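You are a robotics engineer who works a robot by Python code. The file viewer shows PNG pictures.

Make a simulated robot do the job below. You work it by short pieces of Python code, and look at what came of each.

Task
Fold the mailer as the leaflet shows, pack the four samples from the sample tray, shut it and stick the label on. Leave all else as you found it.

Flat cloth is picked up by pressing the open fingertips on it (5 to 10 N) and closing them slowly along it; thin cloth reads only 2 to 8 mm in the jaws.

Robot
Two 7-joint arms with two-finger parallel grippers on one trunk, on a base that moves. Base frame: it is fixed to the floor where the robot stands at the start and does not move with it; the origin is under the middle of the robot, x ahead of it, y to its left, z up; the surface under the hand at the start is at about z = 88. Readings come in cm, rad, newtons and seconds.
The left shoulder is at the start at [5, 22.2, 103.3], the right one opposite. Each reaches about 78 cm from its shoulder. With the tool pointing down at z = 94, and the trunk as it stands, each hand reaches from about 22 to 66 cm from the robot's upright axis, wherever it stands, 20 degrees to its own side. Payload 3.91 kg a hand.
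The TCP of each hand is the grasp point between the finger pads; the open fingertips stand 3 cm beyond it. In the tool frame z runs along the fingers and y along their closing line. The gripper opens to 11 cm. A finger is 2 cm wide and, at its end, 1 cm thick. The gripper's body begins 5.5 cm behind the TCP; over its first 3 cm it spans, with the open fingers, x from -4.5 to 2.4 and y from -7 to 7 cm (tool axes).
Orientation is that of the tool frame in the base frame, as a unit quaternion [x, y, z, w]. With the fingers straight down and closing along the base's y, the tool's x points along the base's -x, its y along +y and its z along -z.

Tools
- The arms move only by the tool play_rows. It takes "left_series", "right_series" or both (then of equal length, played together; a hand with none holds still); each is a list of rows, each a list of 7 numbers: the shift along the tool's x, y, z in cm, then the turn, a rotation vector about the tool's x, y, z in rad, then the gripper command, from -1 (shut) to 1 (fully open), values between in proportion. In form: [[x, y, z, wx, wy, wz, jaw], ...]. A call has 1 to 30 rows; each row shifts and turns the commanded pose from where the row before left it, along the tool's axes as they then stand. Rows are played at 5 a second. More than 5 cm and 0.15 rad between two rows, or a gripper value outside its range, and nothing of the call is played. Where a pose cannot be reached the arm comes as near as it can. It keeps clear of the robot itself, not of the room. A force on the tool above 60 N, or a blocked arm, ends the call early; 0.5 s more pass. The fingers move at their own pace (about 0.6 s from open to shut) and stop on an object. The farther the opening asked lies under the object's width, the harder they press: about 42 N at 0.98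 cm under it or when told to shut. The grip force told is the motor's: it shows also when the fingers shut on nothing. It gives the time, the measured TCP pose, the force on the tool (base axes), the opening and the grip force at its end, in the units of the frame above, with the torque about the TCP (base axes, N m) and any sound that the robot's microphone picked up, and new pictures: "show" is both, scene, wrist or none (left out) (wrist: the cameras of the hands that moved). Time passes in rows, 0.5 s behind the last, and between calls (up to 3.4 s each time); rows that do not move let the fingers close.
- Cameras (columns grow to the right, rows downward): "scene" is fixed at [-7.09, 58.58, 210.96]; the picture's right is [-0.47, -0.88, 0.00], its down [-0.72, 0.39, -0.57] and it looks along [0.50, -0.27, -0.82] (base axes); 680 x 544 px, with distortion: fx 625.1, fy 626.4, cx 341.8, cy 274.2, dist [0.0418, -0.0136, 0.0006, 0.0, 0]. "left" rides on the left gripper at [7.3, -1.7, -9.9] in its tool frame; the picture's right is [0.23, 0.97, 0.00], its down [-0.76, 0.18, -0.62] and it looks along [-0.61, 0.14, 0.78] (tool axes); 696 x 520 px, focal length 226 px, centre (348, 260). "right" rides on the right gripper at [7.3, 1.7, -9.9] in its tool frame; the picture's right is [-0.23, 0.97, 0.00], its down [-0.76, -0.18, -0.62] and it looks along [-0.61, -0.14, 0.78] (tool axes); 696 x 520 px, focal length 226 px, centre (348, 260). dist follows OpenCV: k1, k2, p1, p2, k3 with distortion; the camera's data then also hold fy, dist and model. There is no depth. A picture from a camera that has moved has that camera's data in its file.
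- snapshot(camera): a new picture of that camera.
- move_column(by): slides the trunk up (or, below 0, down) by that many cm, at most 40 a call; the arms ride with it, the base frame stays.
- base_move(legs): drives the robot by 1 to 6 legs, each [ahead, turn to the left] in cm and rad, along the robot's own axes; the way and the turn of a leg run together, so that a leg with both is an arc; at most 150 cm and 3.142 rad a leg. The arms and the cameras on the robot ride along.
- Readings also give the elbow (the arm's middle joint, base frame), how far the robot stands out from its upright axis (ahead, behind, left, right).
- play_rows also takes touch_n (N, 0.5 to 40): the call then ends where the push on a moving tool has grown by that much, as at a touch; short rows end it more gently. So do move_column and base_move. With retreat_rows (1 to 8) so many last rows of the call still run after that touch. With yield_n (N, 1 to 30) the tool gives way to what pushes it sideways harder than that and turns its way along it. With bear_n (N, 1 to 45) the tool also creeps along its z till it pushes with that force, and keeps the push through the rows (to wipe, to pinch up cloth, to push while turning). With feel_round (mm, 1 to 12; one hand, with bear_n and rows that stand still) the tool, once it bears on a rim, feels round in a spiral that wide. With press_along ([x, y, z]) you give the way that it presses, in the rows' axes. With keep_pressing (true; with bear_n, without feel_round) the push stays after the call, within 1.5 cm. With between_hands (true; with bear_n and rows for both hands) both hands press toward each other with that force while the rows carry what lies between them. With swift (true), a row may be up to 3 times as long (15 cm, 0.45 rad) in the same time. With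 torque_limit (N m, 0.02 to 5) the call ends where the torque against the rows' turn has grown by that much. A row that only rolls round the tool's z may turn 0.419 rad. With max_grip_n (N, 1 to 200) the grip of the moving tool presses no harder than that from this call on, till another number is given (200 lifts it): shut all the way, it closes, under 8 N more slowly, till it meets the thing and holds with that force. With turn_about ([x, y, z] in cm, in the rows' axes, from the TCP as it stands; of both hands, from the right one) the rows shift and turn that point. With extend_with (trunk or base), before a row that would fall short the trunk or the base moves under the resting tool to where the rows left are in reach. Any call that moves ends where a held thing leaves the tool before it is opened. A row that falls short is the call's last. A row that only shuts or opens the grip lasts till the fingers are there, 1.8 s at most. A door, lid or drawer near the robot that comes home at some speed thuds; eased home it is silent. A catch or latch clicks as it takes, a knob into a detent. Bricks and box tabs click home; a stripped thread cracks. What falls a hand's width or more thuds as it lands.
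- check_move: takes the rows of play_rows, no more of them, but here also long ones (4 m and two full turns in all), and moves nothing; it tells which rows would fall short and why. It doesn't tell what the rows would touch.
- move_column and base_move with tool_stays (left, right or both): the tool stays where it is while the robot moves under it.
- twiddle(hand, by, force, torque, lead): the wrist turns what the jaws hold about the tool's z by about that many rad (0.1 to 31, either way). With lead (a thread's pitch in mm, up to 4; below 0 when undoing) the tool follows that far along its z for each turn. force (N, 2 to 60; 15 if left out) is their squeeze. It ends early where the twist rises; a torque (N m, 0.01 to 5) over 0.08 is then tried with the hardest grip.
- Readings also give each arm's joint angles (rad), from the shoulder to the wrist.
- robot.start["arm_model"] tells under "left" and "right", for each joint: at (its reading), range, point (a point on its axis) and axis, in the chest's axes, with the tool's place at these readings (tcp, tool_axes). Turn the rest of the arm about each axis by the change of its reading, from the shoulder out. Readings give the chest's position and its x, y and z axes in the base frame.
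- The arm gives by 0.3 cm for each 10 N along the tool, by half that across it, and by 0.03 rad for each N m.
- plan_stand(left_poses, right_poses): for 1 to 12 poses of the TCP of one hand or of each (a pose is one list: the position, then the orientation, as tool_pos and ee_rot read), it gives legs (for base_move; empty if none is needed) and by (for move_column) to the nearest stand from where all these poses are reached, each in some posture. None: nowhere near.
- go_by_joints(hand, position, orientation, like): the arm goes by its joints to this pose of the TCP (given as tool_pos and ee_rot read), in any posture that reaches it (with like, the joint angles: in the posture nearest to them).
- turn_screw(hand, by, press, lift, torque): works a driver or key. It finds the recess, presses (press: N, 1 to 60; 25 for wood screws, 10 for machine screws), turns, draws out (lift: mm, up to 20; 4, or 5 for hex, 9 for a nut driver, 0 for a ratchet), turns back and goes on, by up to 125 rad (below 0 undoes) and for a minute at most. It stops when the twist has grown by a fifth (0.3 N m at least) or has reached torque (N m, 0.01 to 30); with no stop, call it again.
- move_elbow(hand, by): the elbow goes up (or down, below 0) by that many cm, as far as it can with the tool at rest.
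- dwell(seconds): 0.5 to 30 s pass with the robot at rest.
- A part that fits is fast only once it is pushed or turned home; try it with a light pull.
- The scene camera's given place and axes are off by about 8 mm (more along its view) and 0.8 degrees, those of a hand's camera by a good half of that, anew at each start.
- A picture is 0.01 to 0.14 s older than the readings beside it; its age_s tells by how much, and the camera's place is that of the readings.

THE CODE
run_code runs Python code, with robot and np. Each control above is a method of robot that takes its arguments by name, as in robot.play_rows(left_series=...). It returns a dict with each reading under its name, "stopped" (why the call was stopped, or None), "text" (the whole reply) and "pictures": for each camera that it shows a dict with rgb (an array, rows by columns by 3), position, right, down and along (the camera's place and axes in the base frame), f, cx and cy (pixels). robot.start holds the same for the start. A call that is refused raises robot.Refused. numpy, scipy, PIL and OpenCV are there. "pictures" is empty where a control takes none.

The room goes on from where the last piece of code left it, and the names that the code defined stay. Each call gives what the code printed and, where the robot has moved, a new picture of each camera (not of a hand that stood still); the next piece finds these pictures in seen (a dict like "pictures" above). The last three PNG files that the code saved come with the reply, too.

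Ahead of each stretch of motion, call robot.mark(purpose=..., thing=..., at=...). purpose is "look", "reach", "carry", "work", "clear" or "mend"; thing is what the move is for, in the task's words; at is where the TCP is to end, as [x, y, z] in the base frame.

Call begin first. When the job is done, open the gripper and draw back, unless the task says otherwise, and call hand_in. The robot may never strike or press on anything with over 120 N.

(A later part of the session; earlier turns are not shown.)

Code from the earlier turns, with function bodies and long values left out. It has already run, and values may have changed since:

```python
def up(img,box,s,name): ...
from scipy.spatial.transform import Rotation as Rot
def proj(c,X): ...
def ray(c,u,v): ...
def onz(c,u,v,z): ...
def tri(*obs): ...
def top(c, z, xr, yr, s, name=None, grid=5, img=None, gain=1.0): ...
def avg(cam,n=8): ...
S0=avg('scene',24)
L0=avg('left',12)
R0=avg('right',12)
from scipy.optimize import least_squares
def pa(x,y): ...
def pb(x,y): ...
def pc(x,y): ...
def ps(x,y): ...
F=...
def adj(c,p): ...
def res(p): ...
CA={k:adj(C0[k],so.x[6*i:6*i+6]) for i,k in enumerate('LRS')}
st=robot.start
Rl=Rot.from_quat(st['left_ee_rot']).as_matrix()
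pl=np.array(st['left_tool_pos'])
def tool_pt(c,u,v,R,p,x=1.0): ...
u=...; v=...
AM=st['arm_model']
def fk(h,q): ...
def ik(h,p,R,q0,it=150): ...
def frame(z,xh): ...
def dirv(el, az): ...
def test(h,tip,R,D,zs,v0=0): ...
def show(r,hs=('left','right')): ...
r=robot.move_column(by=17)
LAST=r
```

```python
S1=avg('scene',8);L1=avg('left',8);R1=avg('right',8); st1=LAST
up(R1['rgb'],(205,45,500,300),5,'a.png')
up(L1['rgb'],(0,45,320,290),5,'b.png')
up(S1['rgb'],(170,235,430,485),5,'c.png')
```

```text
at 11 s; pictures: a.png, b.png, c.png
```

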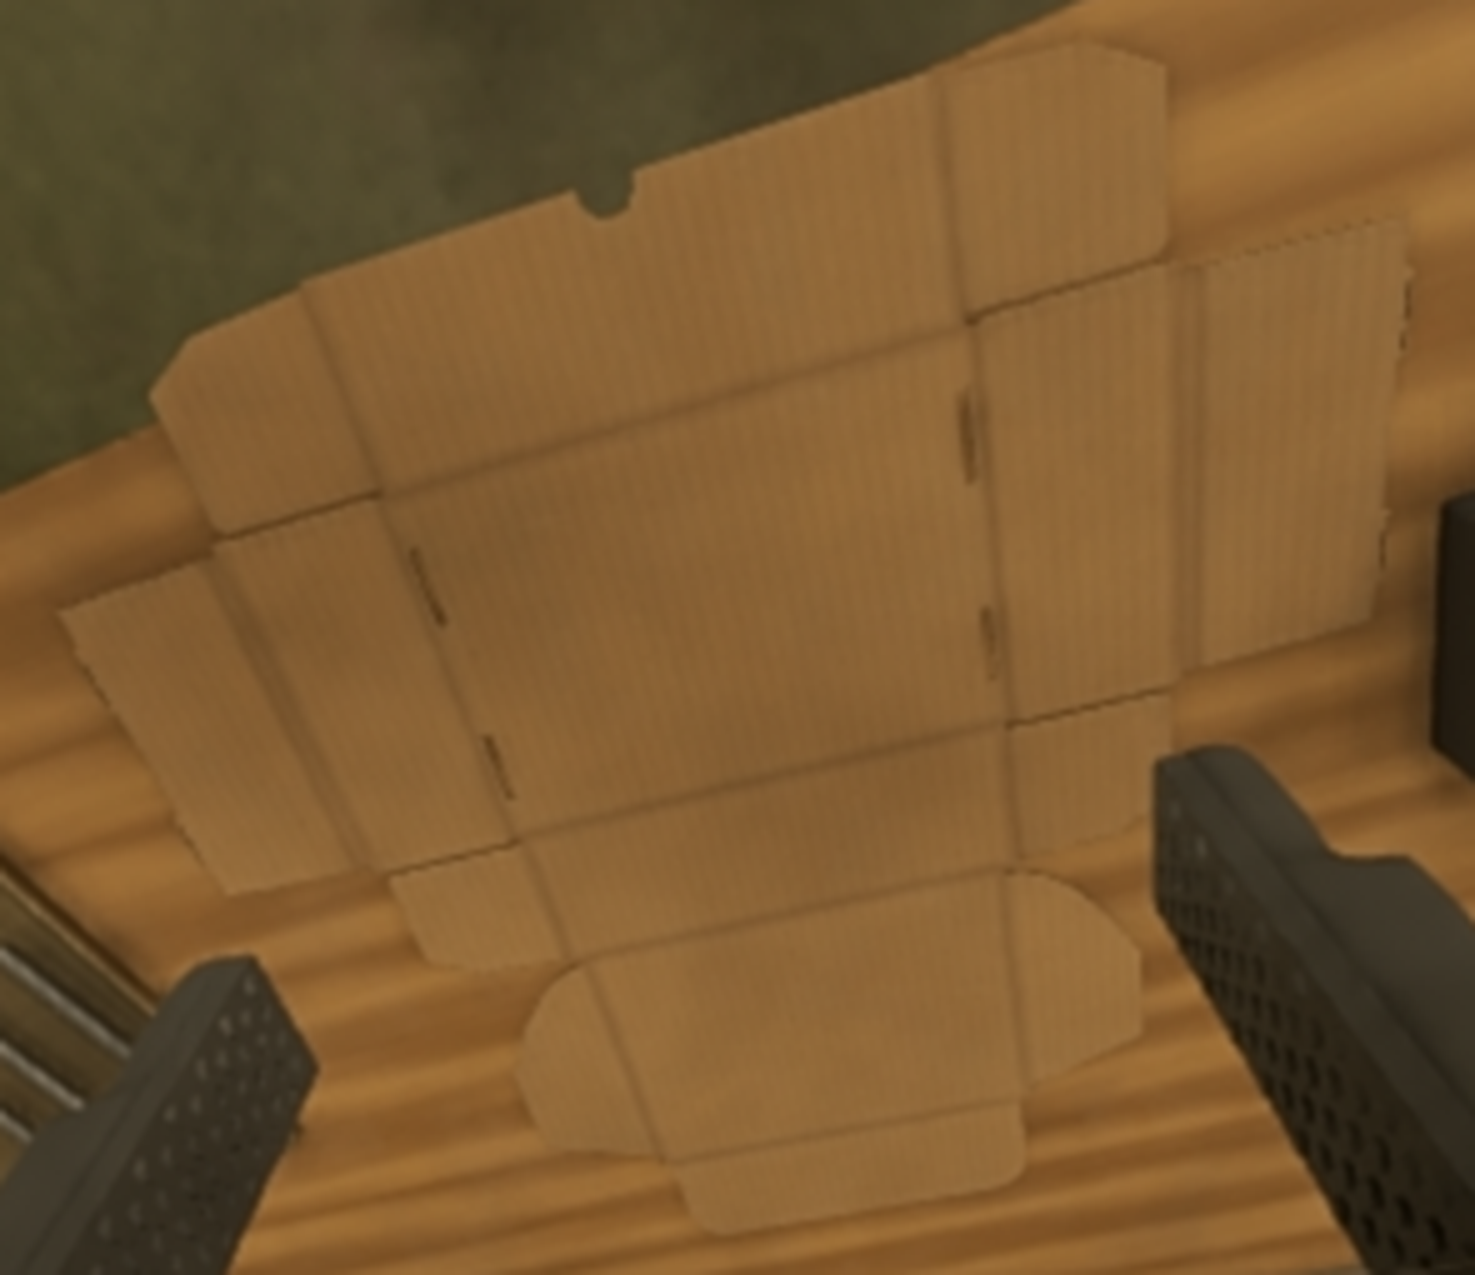

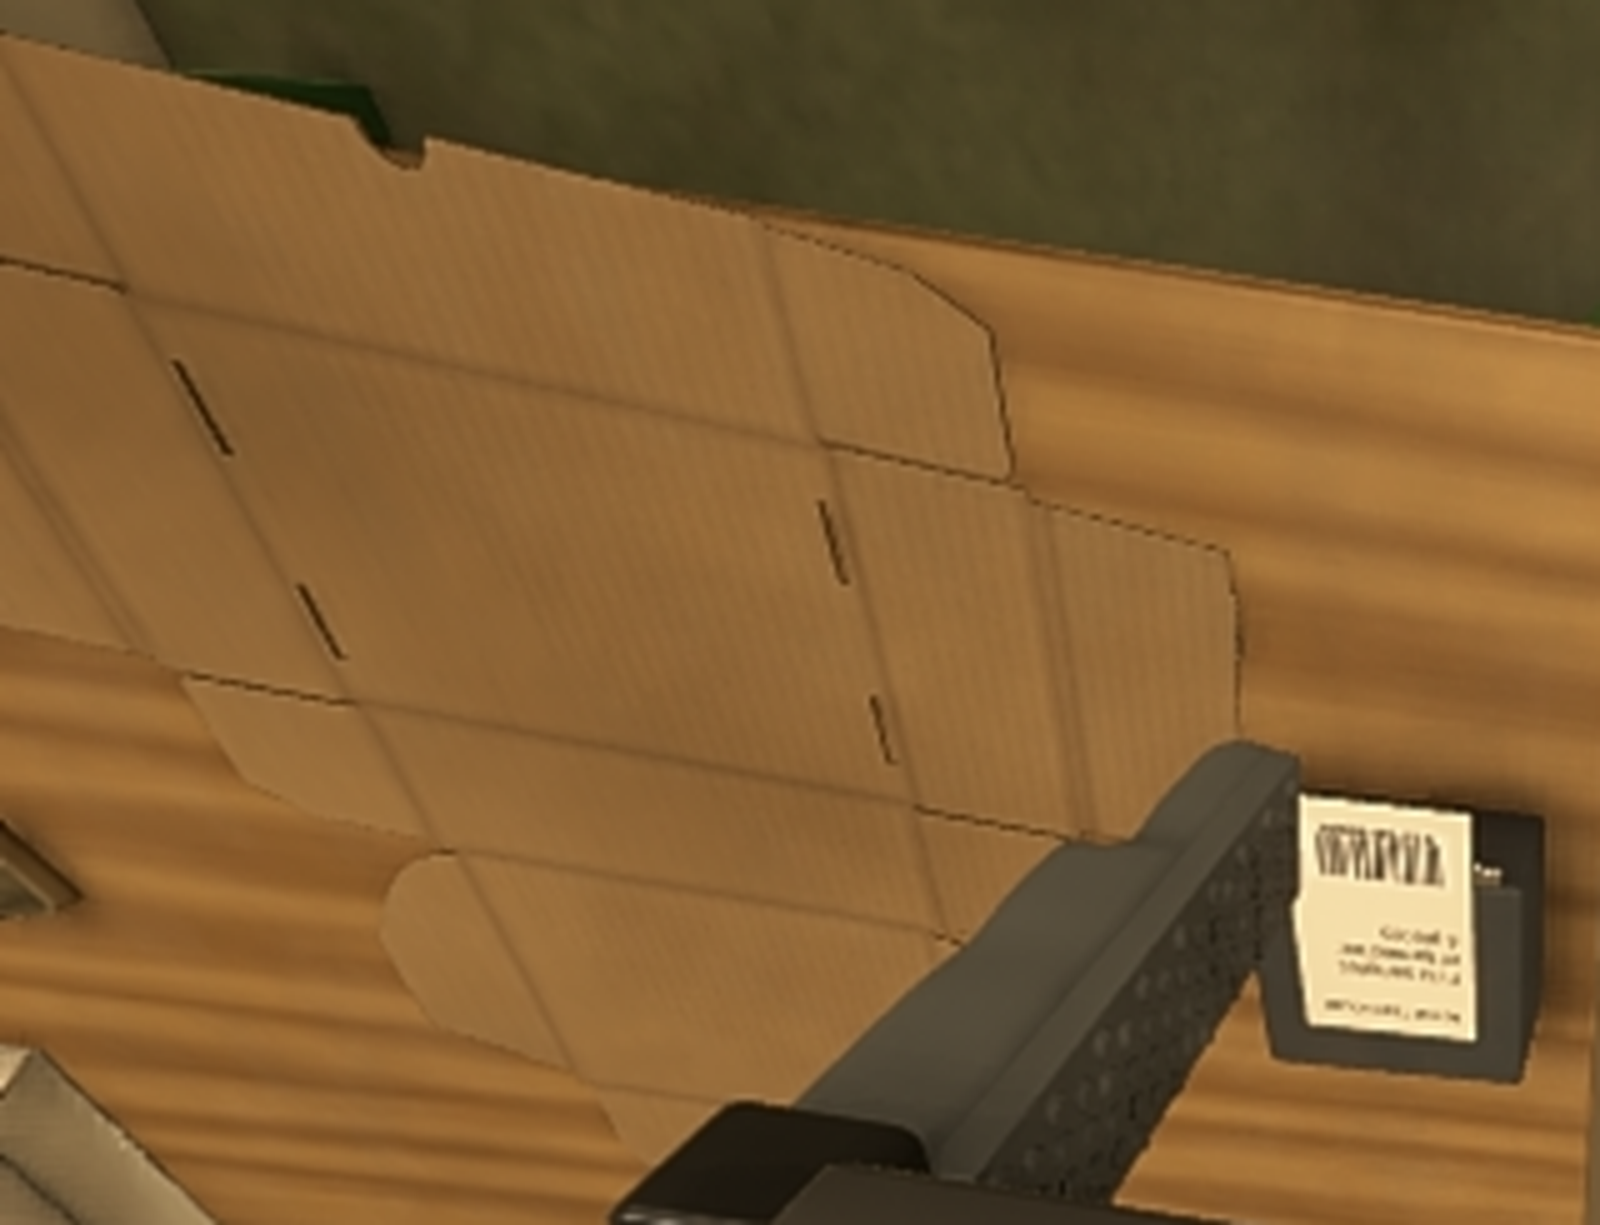

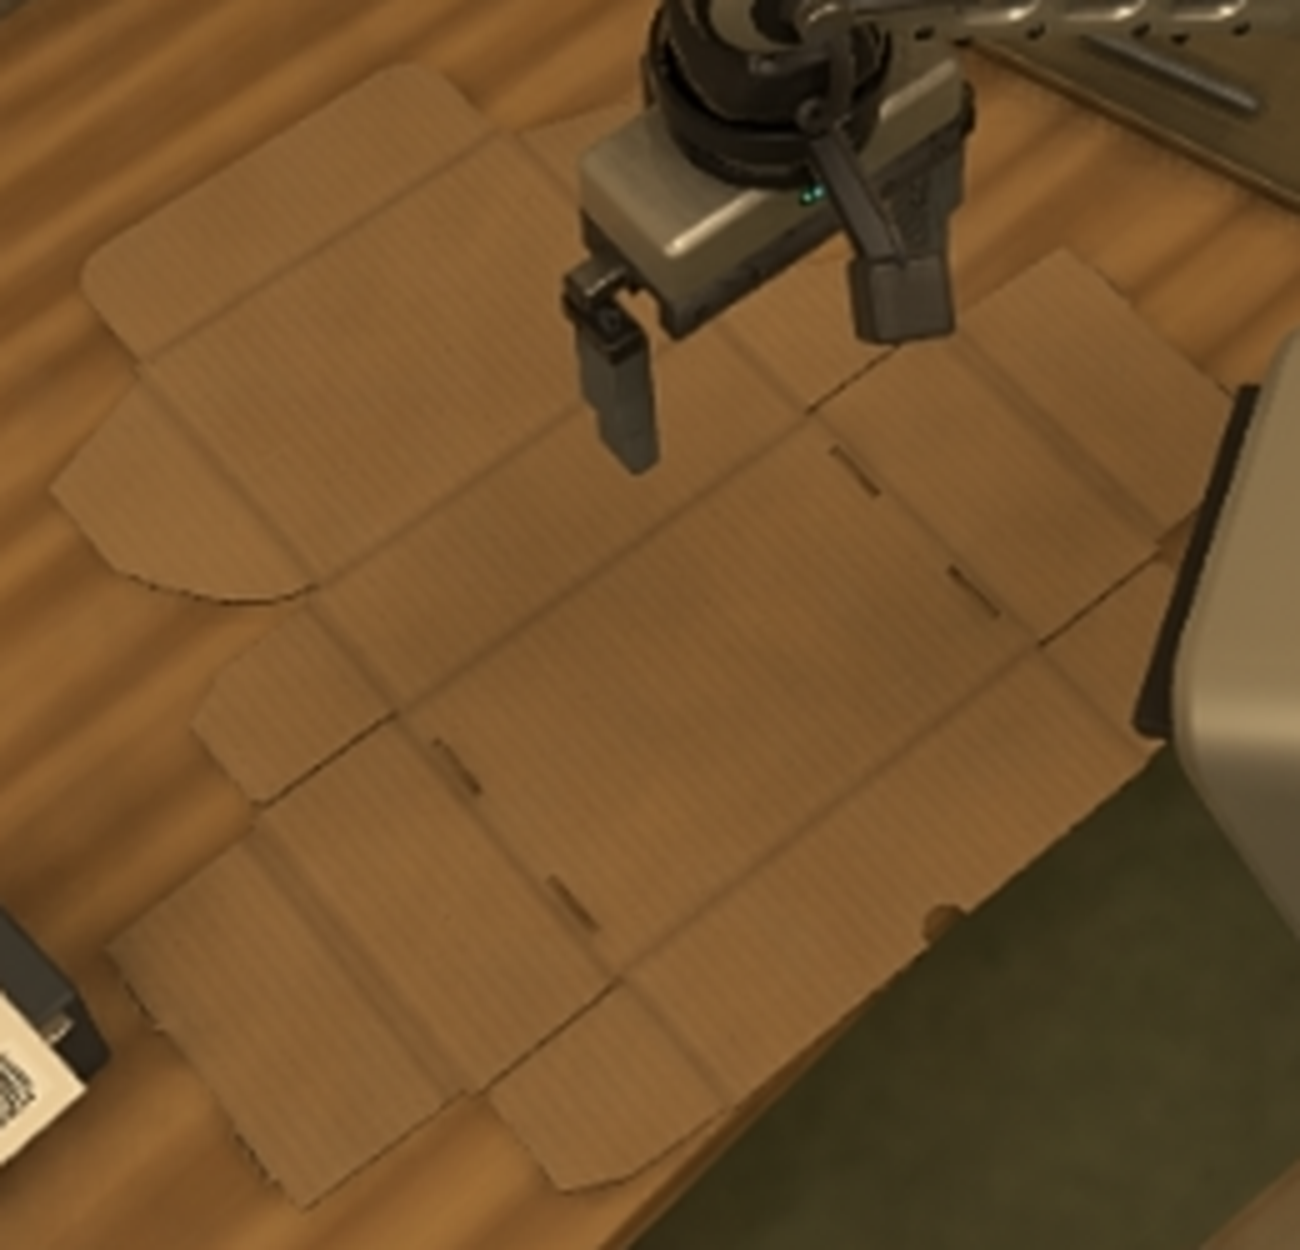

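```python
def qa(x,y): return ('R1',205+x/5,45+y/5)
def qb(x,y): return ('L1',x/5,45+y/5)
def qs(x,y): return ('S',170+x/5,235+y/5)
# feature: {side:[obs]}
G={
'ear1':{-1:F['earFR1']+[qa(190,338)],1:[pa(330,107),qa(1080,40),qb(912,272)]},
'ear2':{-1:F['earFR2']+[qa(150,397)],1:[pa(446,170),qa(1165,66),qb(990,328),qs(560,1190)]},
'frontT':{-1:F['frontTR']+[qa(300,283)],1:[qa(935,70),qb(762,222),qs(738,1108)]},
'notch':{-1:F['notchR']+[qa(574,190),qb(355,118)],1:[pb(1087,72),qa(635,170),qb(428,136)]},
'innF':{-1:F['innRF']+[qa(58,612)],1:F['innLF']+[qa(1408,215),qb(1228,550)]},
'innB':{-1:F['innRB']+[qa(228,893)],1:F['innLB']+[qa(1370,618)]},
'baseF':{-1:F['baseFR']+[qa(380,495),qb(126,291)],1:[pa(160,394),qa(972,322),qb(825,443),qs(619,981)]},
'baseB':{-1:[ps(688,348),qa(519,842),qb(355,704)],1:F['baseBL']+[qa(1007,724),qb(917,806),qs(396,713)]},
's1f':{-1:F['sR1f']+[qa(413,548),qb(177,361)],1:[pa(140,472),qa(963,390),qb(822,501),qs(596,930)]},
's1b':{-1:F['sR1b']+[qa(443,624),qb(230,455)],1:[pa(152,580),qa(971,482),qb(845,584),qs(552,879)]},
's2f':{-1:F['sR2f']+[qa(488,736),qb(302,585)],1:[pa(163,720),qa(985,607),qb(874,697),qs(478,794)]},
's2b':{-1:F['sR2b']+[qa(512,798),qb(343,659)],1:F['sL2b']+[qa(992,680),qb(891,763),qs(437,741)]},
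'wing0':{-1:[qa(588,960),qb(457,852)],1:F['wingL0']+[qa(1003,871),qb(935,936)]},
'wing1':{-1:[ps(553,98),qa(548,1148),qb(438,1025)],1:F['wingL1']+[qa(1141,1030)]},
'tuck0':{-1:[ps(440,122),qa(677,1162)],1:F['tuckL0']+[qa(1020,1098)]},
'strip1':{-1:[qa(218,556)],1:[qa(1178,270),qb(1027,498)]},
'strip2':{-1:[qa(200,566)],1:[qa(1200,265),qb(1050,508),pa(482,410)]},
}
CAMS={'L':L0,'R':R0,'S':S0,'L1':L1,'R1':R1}
def cadj(c,p):
    c=dict(c); B=np.column_stack([c['right'],c['down'],c['along']]); c['position']=np.asarray(c['position'])+B@p[:3]
    B=B@Rot.from_rotvec(p[3:6]).as_matrix(); c['right'],c['down'],c['along']=B.T; return c
gn=list(G)
def B2W(bx,P):
    P=np.asarray(P,float); c,s=np.cos(bx[3]),np.sin(bx[3]); return P@np.array([[c,s,0],[-s,c,0],[0,0,1]])+bx[:3]
def W2B(bx,P):
    P=np.asarray(P,float)-bx[:3]; c,s=np.cos(bx[3]),np.sin(bx[3]); return P@np.array([[c,s,0],[-s,c,0],[0,0,1]]).T
bx0=np.array([47.15,33.85,89.0,0.215])
U0=[]
for n in gn:
    k,u,v=G[n][1][0]; b=W2B(bx0,onz(CAMS[k],u,v,89)); U0.append([b[0],abs(b[1])])
Rr=Rot.from_quat(st['right_ee_rot']).as_matrix(); pr=np.array(st['right_tool_pos'])
tips=[('L',pb(1257,397),(1,-5.5)),('L',pb(1260,555),(-1,-5.5)),('L',pa(845,620),(1,5.5)),('L',pa(778,738),(-1,5.5)),
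      ('R',pc(265,790),(1,5.485)),('R',pc(265,905),(-1,5.485)),('R',qa(250,958),(1,-5.485)),('R',qa(318,1070),(-1,-5.485))]
def res(p,verb=False):
    cp={'L':p[0:6],'R':p[6:12],'S':p[12:18]}; cs={k:cadj(c,cp[k[0]]) for k,c in CAMS.items()}
    bx=p[18:22]; U=p[24:].reshape(-1,2); r=[]
    for n,(u_,v_) in zip(gn,U):
        for sg,ob in G[n].items():
            X=B2W(bx,[u_,sg*v_,0])
            for k,u,v in ob: r+=list((proj(cs[k],X)-[u,v])/0.5)
    for k,(_,u,v),(x,y) in tips:
        R_,p_=(Rl,pl) if k=='L' else (Rr,pr)
        e=proj(cs[k],p_+R_@[x*p[23],y,p[22]])-[u,v]; r+=list(e/1.0)
        if verb: print(k,e)
    for k in 'LRS':
        s=(0.6,0.010) if k=='S' else (0.3,0.006)
        r+=list(cp[k][:3]/s[0])+list(cp[k][3:]/s[1])
    r+=[(U[gn.index('baseF'),0]+U[gn.index('baseB'),0])/0.01,(p[22]-2.9)/0.15,(p[23]-1)/0.05]
    return np.array(r)
so=least_squares(res,np.r_[np.zeros(18),bx0,2.9,1,np.ravel(U0)],loss='soft_l1')
print(so.cost,len(so.fun)); print(so.x[:18].reshape(3,6)*[1,1,1,57.3,57.3,57.3]); print(so.x[18:24],np.degrees(so.x[21])); res(so.x,True)
for n,u in zip(gn,so.x[24:].reshape(-1,2)): print(n,u)
CP={'left':so.x[0:6].copy(),'right':so.x[6:12].copy(),'scene':so.x[12:18].copy()}
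BX=so.x[18:22].copy()
```

```text
74.99523749668117 283
[[ 0.1   0.13  0.03  0.34 -0.08 -0.04]
 [ 0.39 -0.37  0.85  0.22 -0.78  0.03]
 [ 0.28  0.47 -1.53 -0.05  0.53 -0.36]]
[47.56 34.11 87.93  0.22  2.83  0.92] 12.466585453346674
L [-0.52 -0.44]
L [-0.67  0.07]
L [ 0.17 -1.04]
L [-0.34  1.03]
R [-0.03  0.47]
R [ 0.01 -0.06]
R [ 1.57 -0.03]
R [ 0.94 -0.09]
ear1 [-14.49  16.27]
ear2 [-13.17  18.77]
frontT [-14.98  11.56]
notch [-14.99   1.08]
innF [-7.1  26.89]
innB [ 6.97 26.93]
baseF [-7.82 11.71]
baseB [ 7.82 11.68]
s1f [-5.66 11.2 ]
s1b [-2.47 11.22]
s2f [ 2.49 11.18]
s2b [ 5.62 11.2 ]
wing0 [15.17 10.74]
wing1 [26.91 17.04]
tuck0 [30.05 10.24]
strip1 [-7.44 19.16]
strip2 [-7.35 20.01]
at 11 s; pictures: none, as the robot has not moved
```

```python
from scipy.spatial.transform import Slerp, RotationSpline
from scipy.interpolate import CubicSpline, PchipInterpolator
def cam(name,c=None): return cadj(seen[name] if c is None else c,CP[name])
c=cam('right',R1)
for q in [(0,495),(165,422),(940,65),(1085,0)]:
    _,u,v=qa(*q); print('edge',W2B(BX,onz(c,u,v,BX[2]-0.15)))
def RB(bx=None):
    bx=BX if bx is None else bx; return Rot.from_euler('z',bx[3]).as_matrix()
def jw(gap): return float(np.clip(2*gap/11-1,-1,1))
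def TP(tip,R,gap,bx=None):
    "pose from fingertip centre and orientation in the box frame"
    bx=BX if bx is None else bx
    return (B2W(bx,np.array(tip,float)-3*R[:,2]),RB(bx)@R,jw(gap))
JAW={'left':1.0,'right':1.0}
def cur(h): return (np.array(LAST[h+'_tool_pos'],float),Rot.from_quat(LAST[h+'_ee_rot']).as_matrix(),JAW[h])
def dense(wps,m=60):
    P=np.array([w[0] for w in wps]);Rs=Rot.from_matrix([w[1] for w in wps]);J=np.array([w[2] for w in wps])
    d=np.linalg.norm(np.diff(P,axis=0),axis=1); a=(Rs[:-1].inv()*Rs[1:]).magnitude()
    s=np.r_[0,np.cumsum(np.maximum(np.maximum(d,a*25),1e-2))]
    t=np.linspace(0,s[-1],m*len(wps))
    Pp=PchipInterpolator(s,P)(t); Rr_=Slerp(s,Rs)(np.clip(t,0,s[-1])); Jj=np.interp(t,s,J)
    return Pp,Rr_,Jj
def path(wps,step=3.5,rstep=0.12,n=None,ease=True):
    Pp,Rr_,Jj=dense(wps)
    c_=np.maximum(np.linalg.norm(np.diff(Pp,axis=0),axis=1)/step,(Rr_[:-1].inv()*Rr_[1:]).magnitude()/rstep)+1e-6
    s=np.r_[0,np.cumsum(c_)]
    if n is None: n=int(np.ceil(s[-1]+(1.5 if ease and s[-1]>2 else 0)))
    n=max(n,1); w=np.ones(n)
    if ease and n>=4: w[0]=w[-1]=0.4; w[1]=w[-2]=0.85
    t=np.cumsum(w)/w.sum()*s[-1]; t[-1]=s[-1]; t=np.clip(t,0,s[-1])
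    P=np.column_stack([np.interp(t,s,Pp[:,i]) for i in range(3)]); R=Slerp(s,Rr_)(t).as_matrix(); J=np.interp(t,s,Jj)
    return [(P[i],R[i],J[i]) for i in range(n)]
def rows(start,poses):
    p,R,_=start; out=[]
    for q,Q,j in poses:
        out.append([float(x) for x in np.r_[R.T@(q-p),Rot.from_matrix(R.T@Q).as_rotvec(),np.clip(j,-1,1)]]); p,R=q,Q
    return out
def series(left=None,right=None,start=None):
    n=max(len(left or []),len(right or [])); kw={}
    for h,ps_ in(('left',left),('right',right)):
        if ps_: kw[h+'_series']=rows((start or {}).get(h) or cur(h),list(ps_)+[ps_[-1]]*(n-len(ps_)))
    return kw
def chk(left=None,right=None):
    kw=series(left,right); n=len(next(iter(kw.values())))
    if n>30: print('too many rows',n); return
    r=robot.check_move(**kw); print(n,'rows:',r['text'][:700]); return r
def tipB(h,r=None,bx=None):
    r=r or LAST; R=Rot.from_quat(r[h+'_ee_rot']).as_matrix(); return W2B(BX if bx is None else bx,np.array(r[h+'_tool_pos'])+3*R[:,2])
BASEKEYS=set(st.keys())
def rep(r,hs):
    print('t %.1f stopped: %s'%(r['time_s'],r['stopped']))
    for h in hs:
        R=RB().T@Rot.from_quat(r[h+'_ee_rot']).as_matrix()
        print(' ',h,'tipB',tipB(h,r),'z',R[:,2],'x',R[:,0],'F_B',RB().T@np.array(r[h+'_contact_force']),'gap',r[h+'_finger_gap'],'g',r[h+'_gripper_force'],'q',np.array(r[h+'_joint angles']))
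    ex={k:v for k,v in r.items() if k not in BASEKEYS}
    if ex: print('  extra',ex)
    for l in r['text'].split('\n'):
        if l.split(':')[0] not in r: print('  |',l)
def go(left=None,right=None,start=None,quiet=False,**o):
    global LAST
    kw=series(left,right,start); n=len(next(iter(kw.values())))
    for i in range(0,n,30):
        r=robot.play_rows(**{k:v[i:i+30] for k,v in kw.items()},**o); LAST=r
        if r['stopped']: break
    for h,ps_ in(('left',left),('right',right)):
        if ps_: JAW[h]=float(ps_[-1][2])
    if not quiet: rep(r,[h for h,p in(('left',left),('right',right)) if p])
    return r
def mark(purpose,thing,pose): robot.mark(purpose=purpose,thing=thing,at=[round(float(x),1) for x in pose[0]])
DOWN=frame((0,0,-1),(-1,0,0))
def tilt(el,az=0,xh=(-1,0,0)): return frame(dirv(el,az),xh)
Lw=[cur('left'),TP((-3,14,17),DOWN,11),TP((0,4,2.5),DOWN,11)]
Rw=[cur('right'),TP((-12,-7,14),tilt(75),2),TP((-16.3,-8.5,4),tilt(60),0)]
pl_=path(Lw,n=20); pr_=path(Rw,n=20)
chk(pl_,pr_)
```

```text
edge [-11.64 -26.59  -0.15]
edge [-12.27 -18.73  -0.15]
edge [-15.06  11.67  -0.15]
edge [-15.44  16.36  -0.15]
20 rows: left hand would fall short: row 15, 16, 17, 18, 19, 20 (row 15: joint 1, 2 at its end (1 is at the shoulder); short by 2.1 cm and 0.0 rad; another posture of the arm reaches the last pose; with extend_with the robot looks for a place from which the rows are in reach)
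at 11 s; pictures: scene
```

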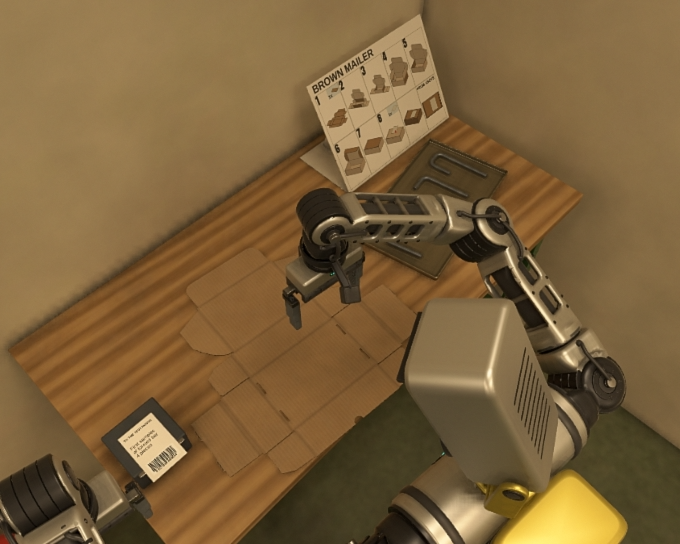

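```python
def chest(r=None):
    r=r or LAST; return np.array(r['chest position']),np.array(r['chest axes']).T
def ikW(h,pose,q0,r=None):
    c,A=chest(r); return ik(h,A.T@(pose[0]-c),A.T@pose[1],q0)
for pose in (TP((0,4,9),DOWN,11),TP((0,4,0),DOWN,11)):
  for q0 in ([1.0,0.6,-0.9,1.5,1.6,-1.5,1.0],[1.4,0.6,-1.3,1.5,1.6,-1.5,1.0],[0.6,0.4,-0.6,1.5,2.2,-1.5,1.0],[1.0,0.6,-0.9,1.5,-1.5,1.5,-2.0]):
    q,ep,er,mg,pts=ikW('left',pose,q0); print(q,'%.2f %.2f %.2f'%(ep,er,mg),'elbow',pts[3])
chk(None,pr_)
```

```text
[ 1.6   0.34 -1.66  1.49  1.61 -1.5   1.17] 0.00 0.00 0.51 elbow [33.72 30.24  0.78]
[ 1.6   0.34 -1.66  1.49  1.61 -1.5   1.17] 0.00 0.00 0.51 elbow [33.72 30.24  0.78]
[ 1.6   0.34 -1.66  1.49  1.61 -1.5   1.17] 0.00 0.00 0.51 elbow [33.72 30.24  0.78]
[ 1.66  0.33 -1.74  1.49 -1.47  1.44 -1.98] 0.00 0.00 0.57 elbow [33.69 30.07  2.24]
[ 1.36  0.32 -1.62  1.43  1.39 -1.43  1.14] 0.00 0.00 0.57 elbow [33.24 29.7  -6.01]
[ 1.36  0.32 -1.62  1.43  1.39 -1.43  1.14] 0.00 0.00 0.57 elbow [33.24 29.7  -6.01]
[ 1.36  0.32 -1.62  1.43  1.39 -1.43  1.14] 0.00 0.00 0.57 elbow [33.24 29.7  -6.01]
[ 1.45  0.31 -1.74  1.43 -1.66  1.35 -1.99] 0.00 0.00 0.66 elbow [33.67 29.48 -3.83]
20 rows: every row is in reach
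at 11 s; pictures: scene
```

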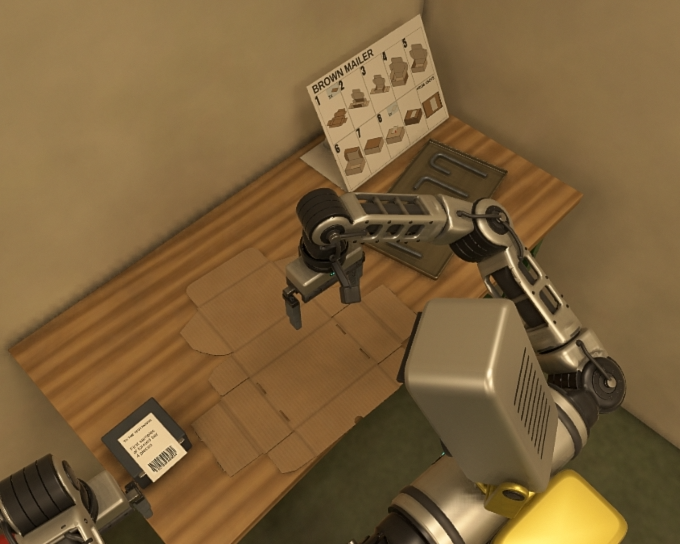

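```python
Rw=[cur('right'),TP((-12,-7.5,14),tilt(75),2),TP((-16.8,-8.5,2.0),tilt(60),0)]
mark('reach','front wall of the mailer',Rw[-1])
go(right=path(Rw,n=17))
def joints(h,pose,like=None):
    global LAST
    kw=dict(hand=h,position=[float(x) for x in pose[0]],orientation=[float(x) for x in Rot.from_matrix(pose[1]).as_quat()])
    if like is not None: kw['like']=[float(x) for x in like]
    LAST=robot.go_by_joints(**kw); rep(LAST,[h]); return LAST
pose=TP((0,4,8),DOWN,11)
mark('reach','base panel of the mailer',pose)
joints('left',pose,[1.35,0.55,-1.4,1.49,1.6,-1.5,1.0])
print(LAST['left_elbow'],LAST['right_elbow'],LAST['chest position'])
```

```text
t 15.3 stopped: None
  right tipB [-16.88  -8.31   2.16] z [ 0.5   0.   -0.87] x [-0.87 -0.   -0.5 ] F_B [-0.59  0.13 -0.3 ] gap 0.0 g 32.0 q [ 1.56  0.37 -2.1   2.47 -2.45  1.56 -0.92]
  extra {"right joints allow a turn about the tool's z of": [4.538, -2.793]}
t 19.2 stopped: None
  left tipB [-0.08  3.92  8.06] z [ 0.  0. -1.] x [-1. -0. -0.] F_B [ 0.51 -0.01 -0.6 ] gap 11.01 g 0.1 q [ 1.48  0.34 -1.52  1.5   1.48 -1.58  1.17]
[28.33, 60.24, 117.79] [40.34, -0.05, 119.27] [1.45, 23.85, 120.38]
at 19 s; pictures: scene, right, left
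```

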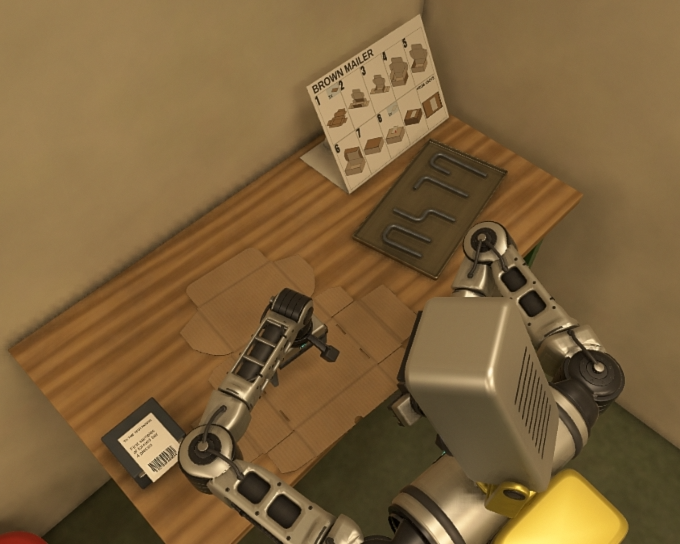

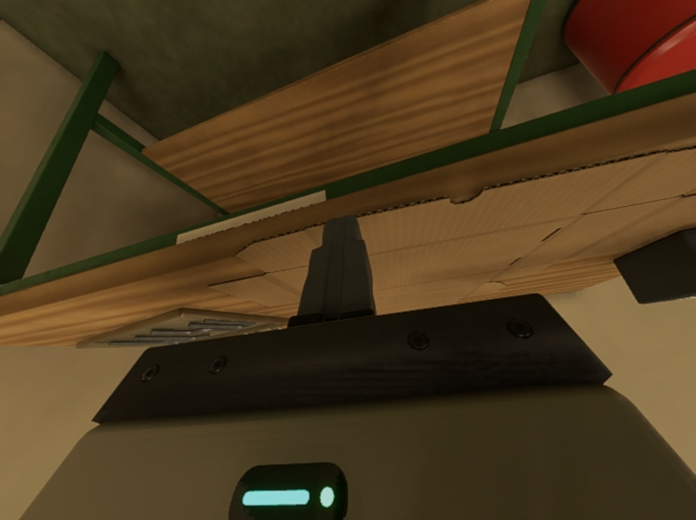

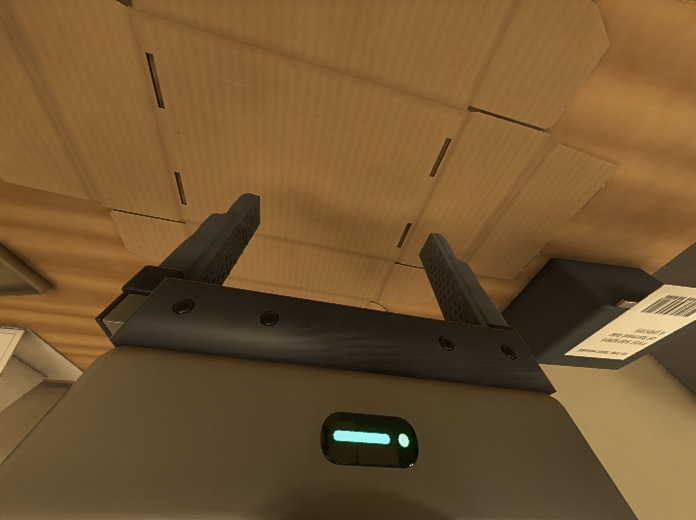

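```python
L2=avg('left',3); R2=avg('right',3); st2=LAST
pose=TP((0,4,0),DOWN,11); mark('work','base panel of the mailer (hold it down)',pose)
go(left=path([cur('left'),TP((0,4,1.6),DOWN,11)],step=2.5))
def still(h,n): return [cur(h)]*n
r=go(left=still('left',7),bear_n=14,keep_pressing=True)
print(r['left_tool_pos'],r['left_ft_torque'])
up(R2['rgb'],(180,130,540,330),4,'a.png')
```

```text
t 20.9 stopped: None
  left tipB [0.15 3.98 1.61] z [ 0.  0. -1.] x [-1.    0.01 -0.  ] F_B [0.5 0.4 0.9] gap 11.01 g 0.0 q [ 1.38  0.33 -1.59  1.45  1.4  -1.47  1.14]
  extra {"left joints allow a turn about the tool's z of": [4.014, -1.92]}
t 22.4 stopped: None
  left tipB [0.09 4.02 0.51] z [ 0.  0. -1.] x [-1.    0.01 -0.  ] F_B [-0.64  1.27 14.1 ] gap 11.0 g 0.1 q [ 1.36  0.32 -1.6   1.43  1.38 -1.45  1.13]
  extra {'left_mean force': [-1.2, 0.71, 8.71], 'left_still pressing with': 14, 'right_mean force': [-0.3, -0.03, 0.31], "left joints allow a turn about the tool's z of": [4.014, -1.92]}
[46.77, 38.05, 91.44] [0.03, 0.1, -0.01]
at 22 s; pictures: scene, left, a.png
```

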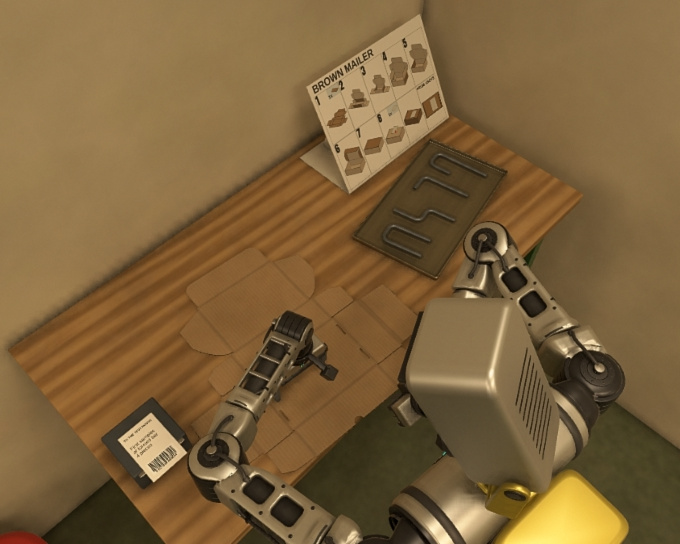

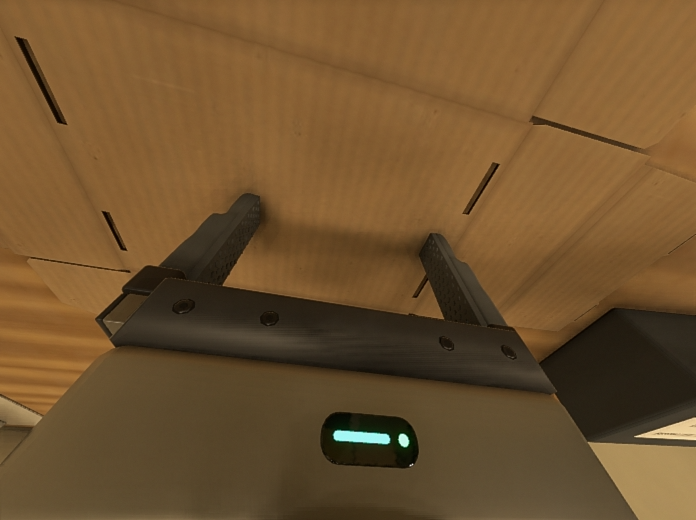

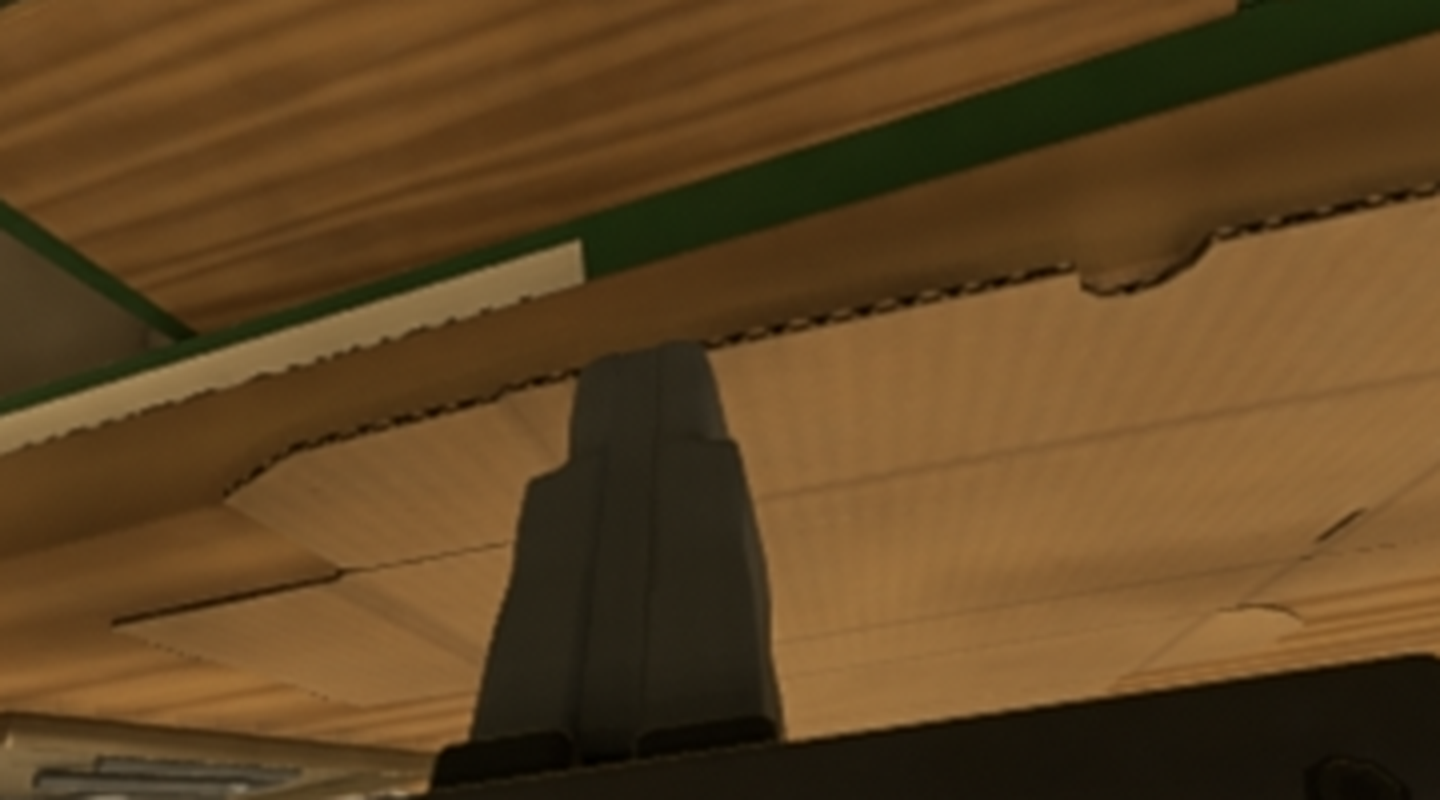

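```python
L3=avg('left',4); st3=LAST
up(L3['rgb'],(0,20,180,300),5,'a.png')
up(L3['rgb'],(396,80,696,320),5,'b.png')
up(L2['rgb'],(90,0,640,320),3,'c.png')
```

```text
at 22 s; pictures: a.png, b.png, c.png
```

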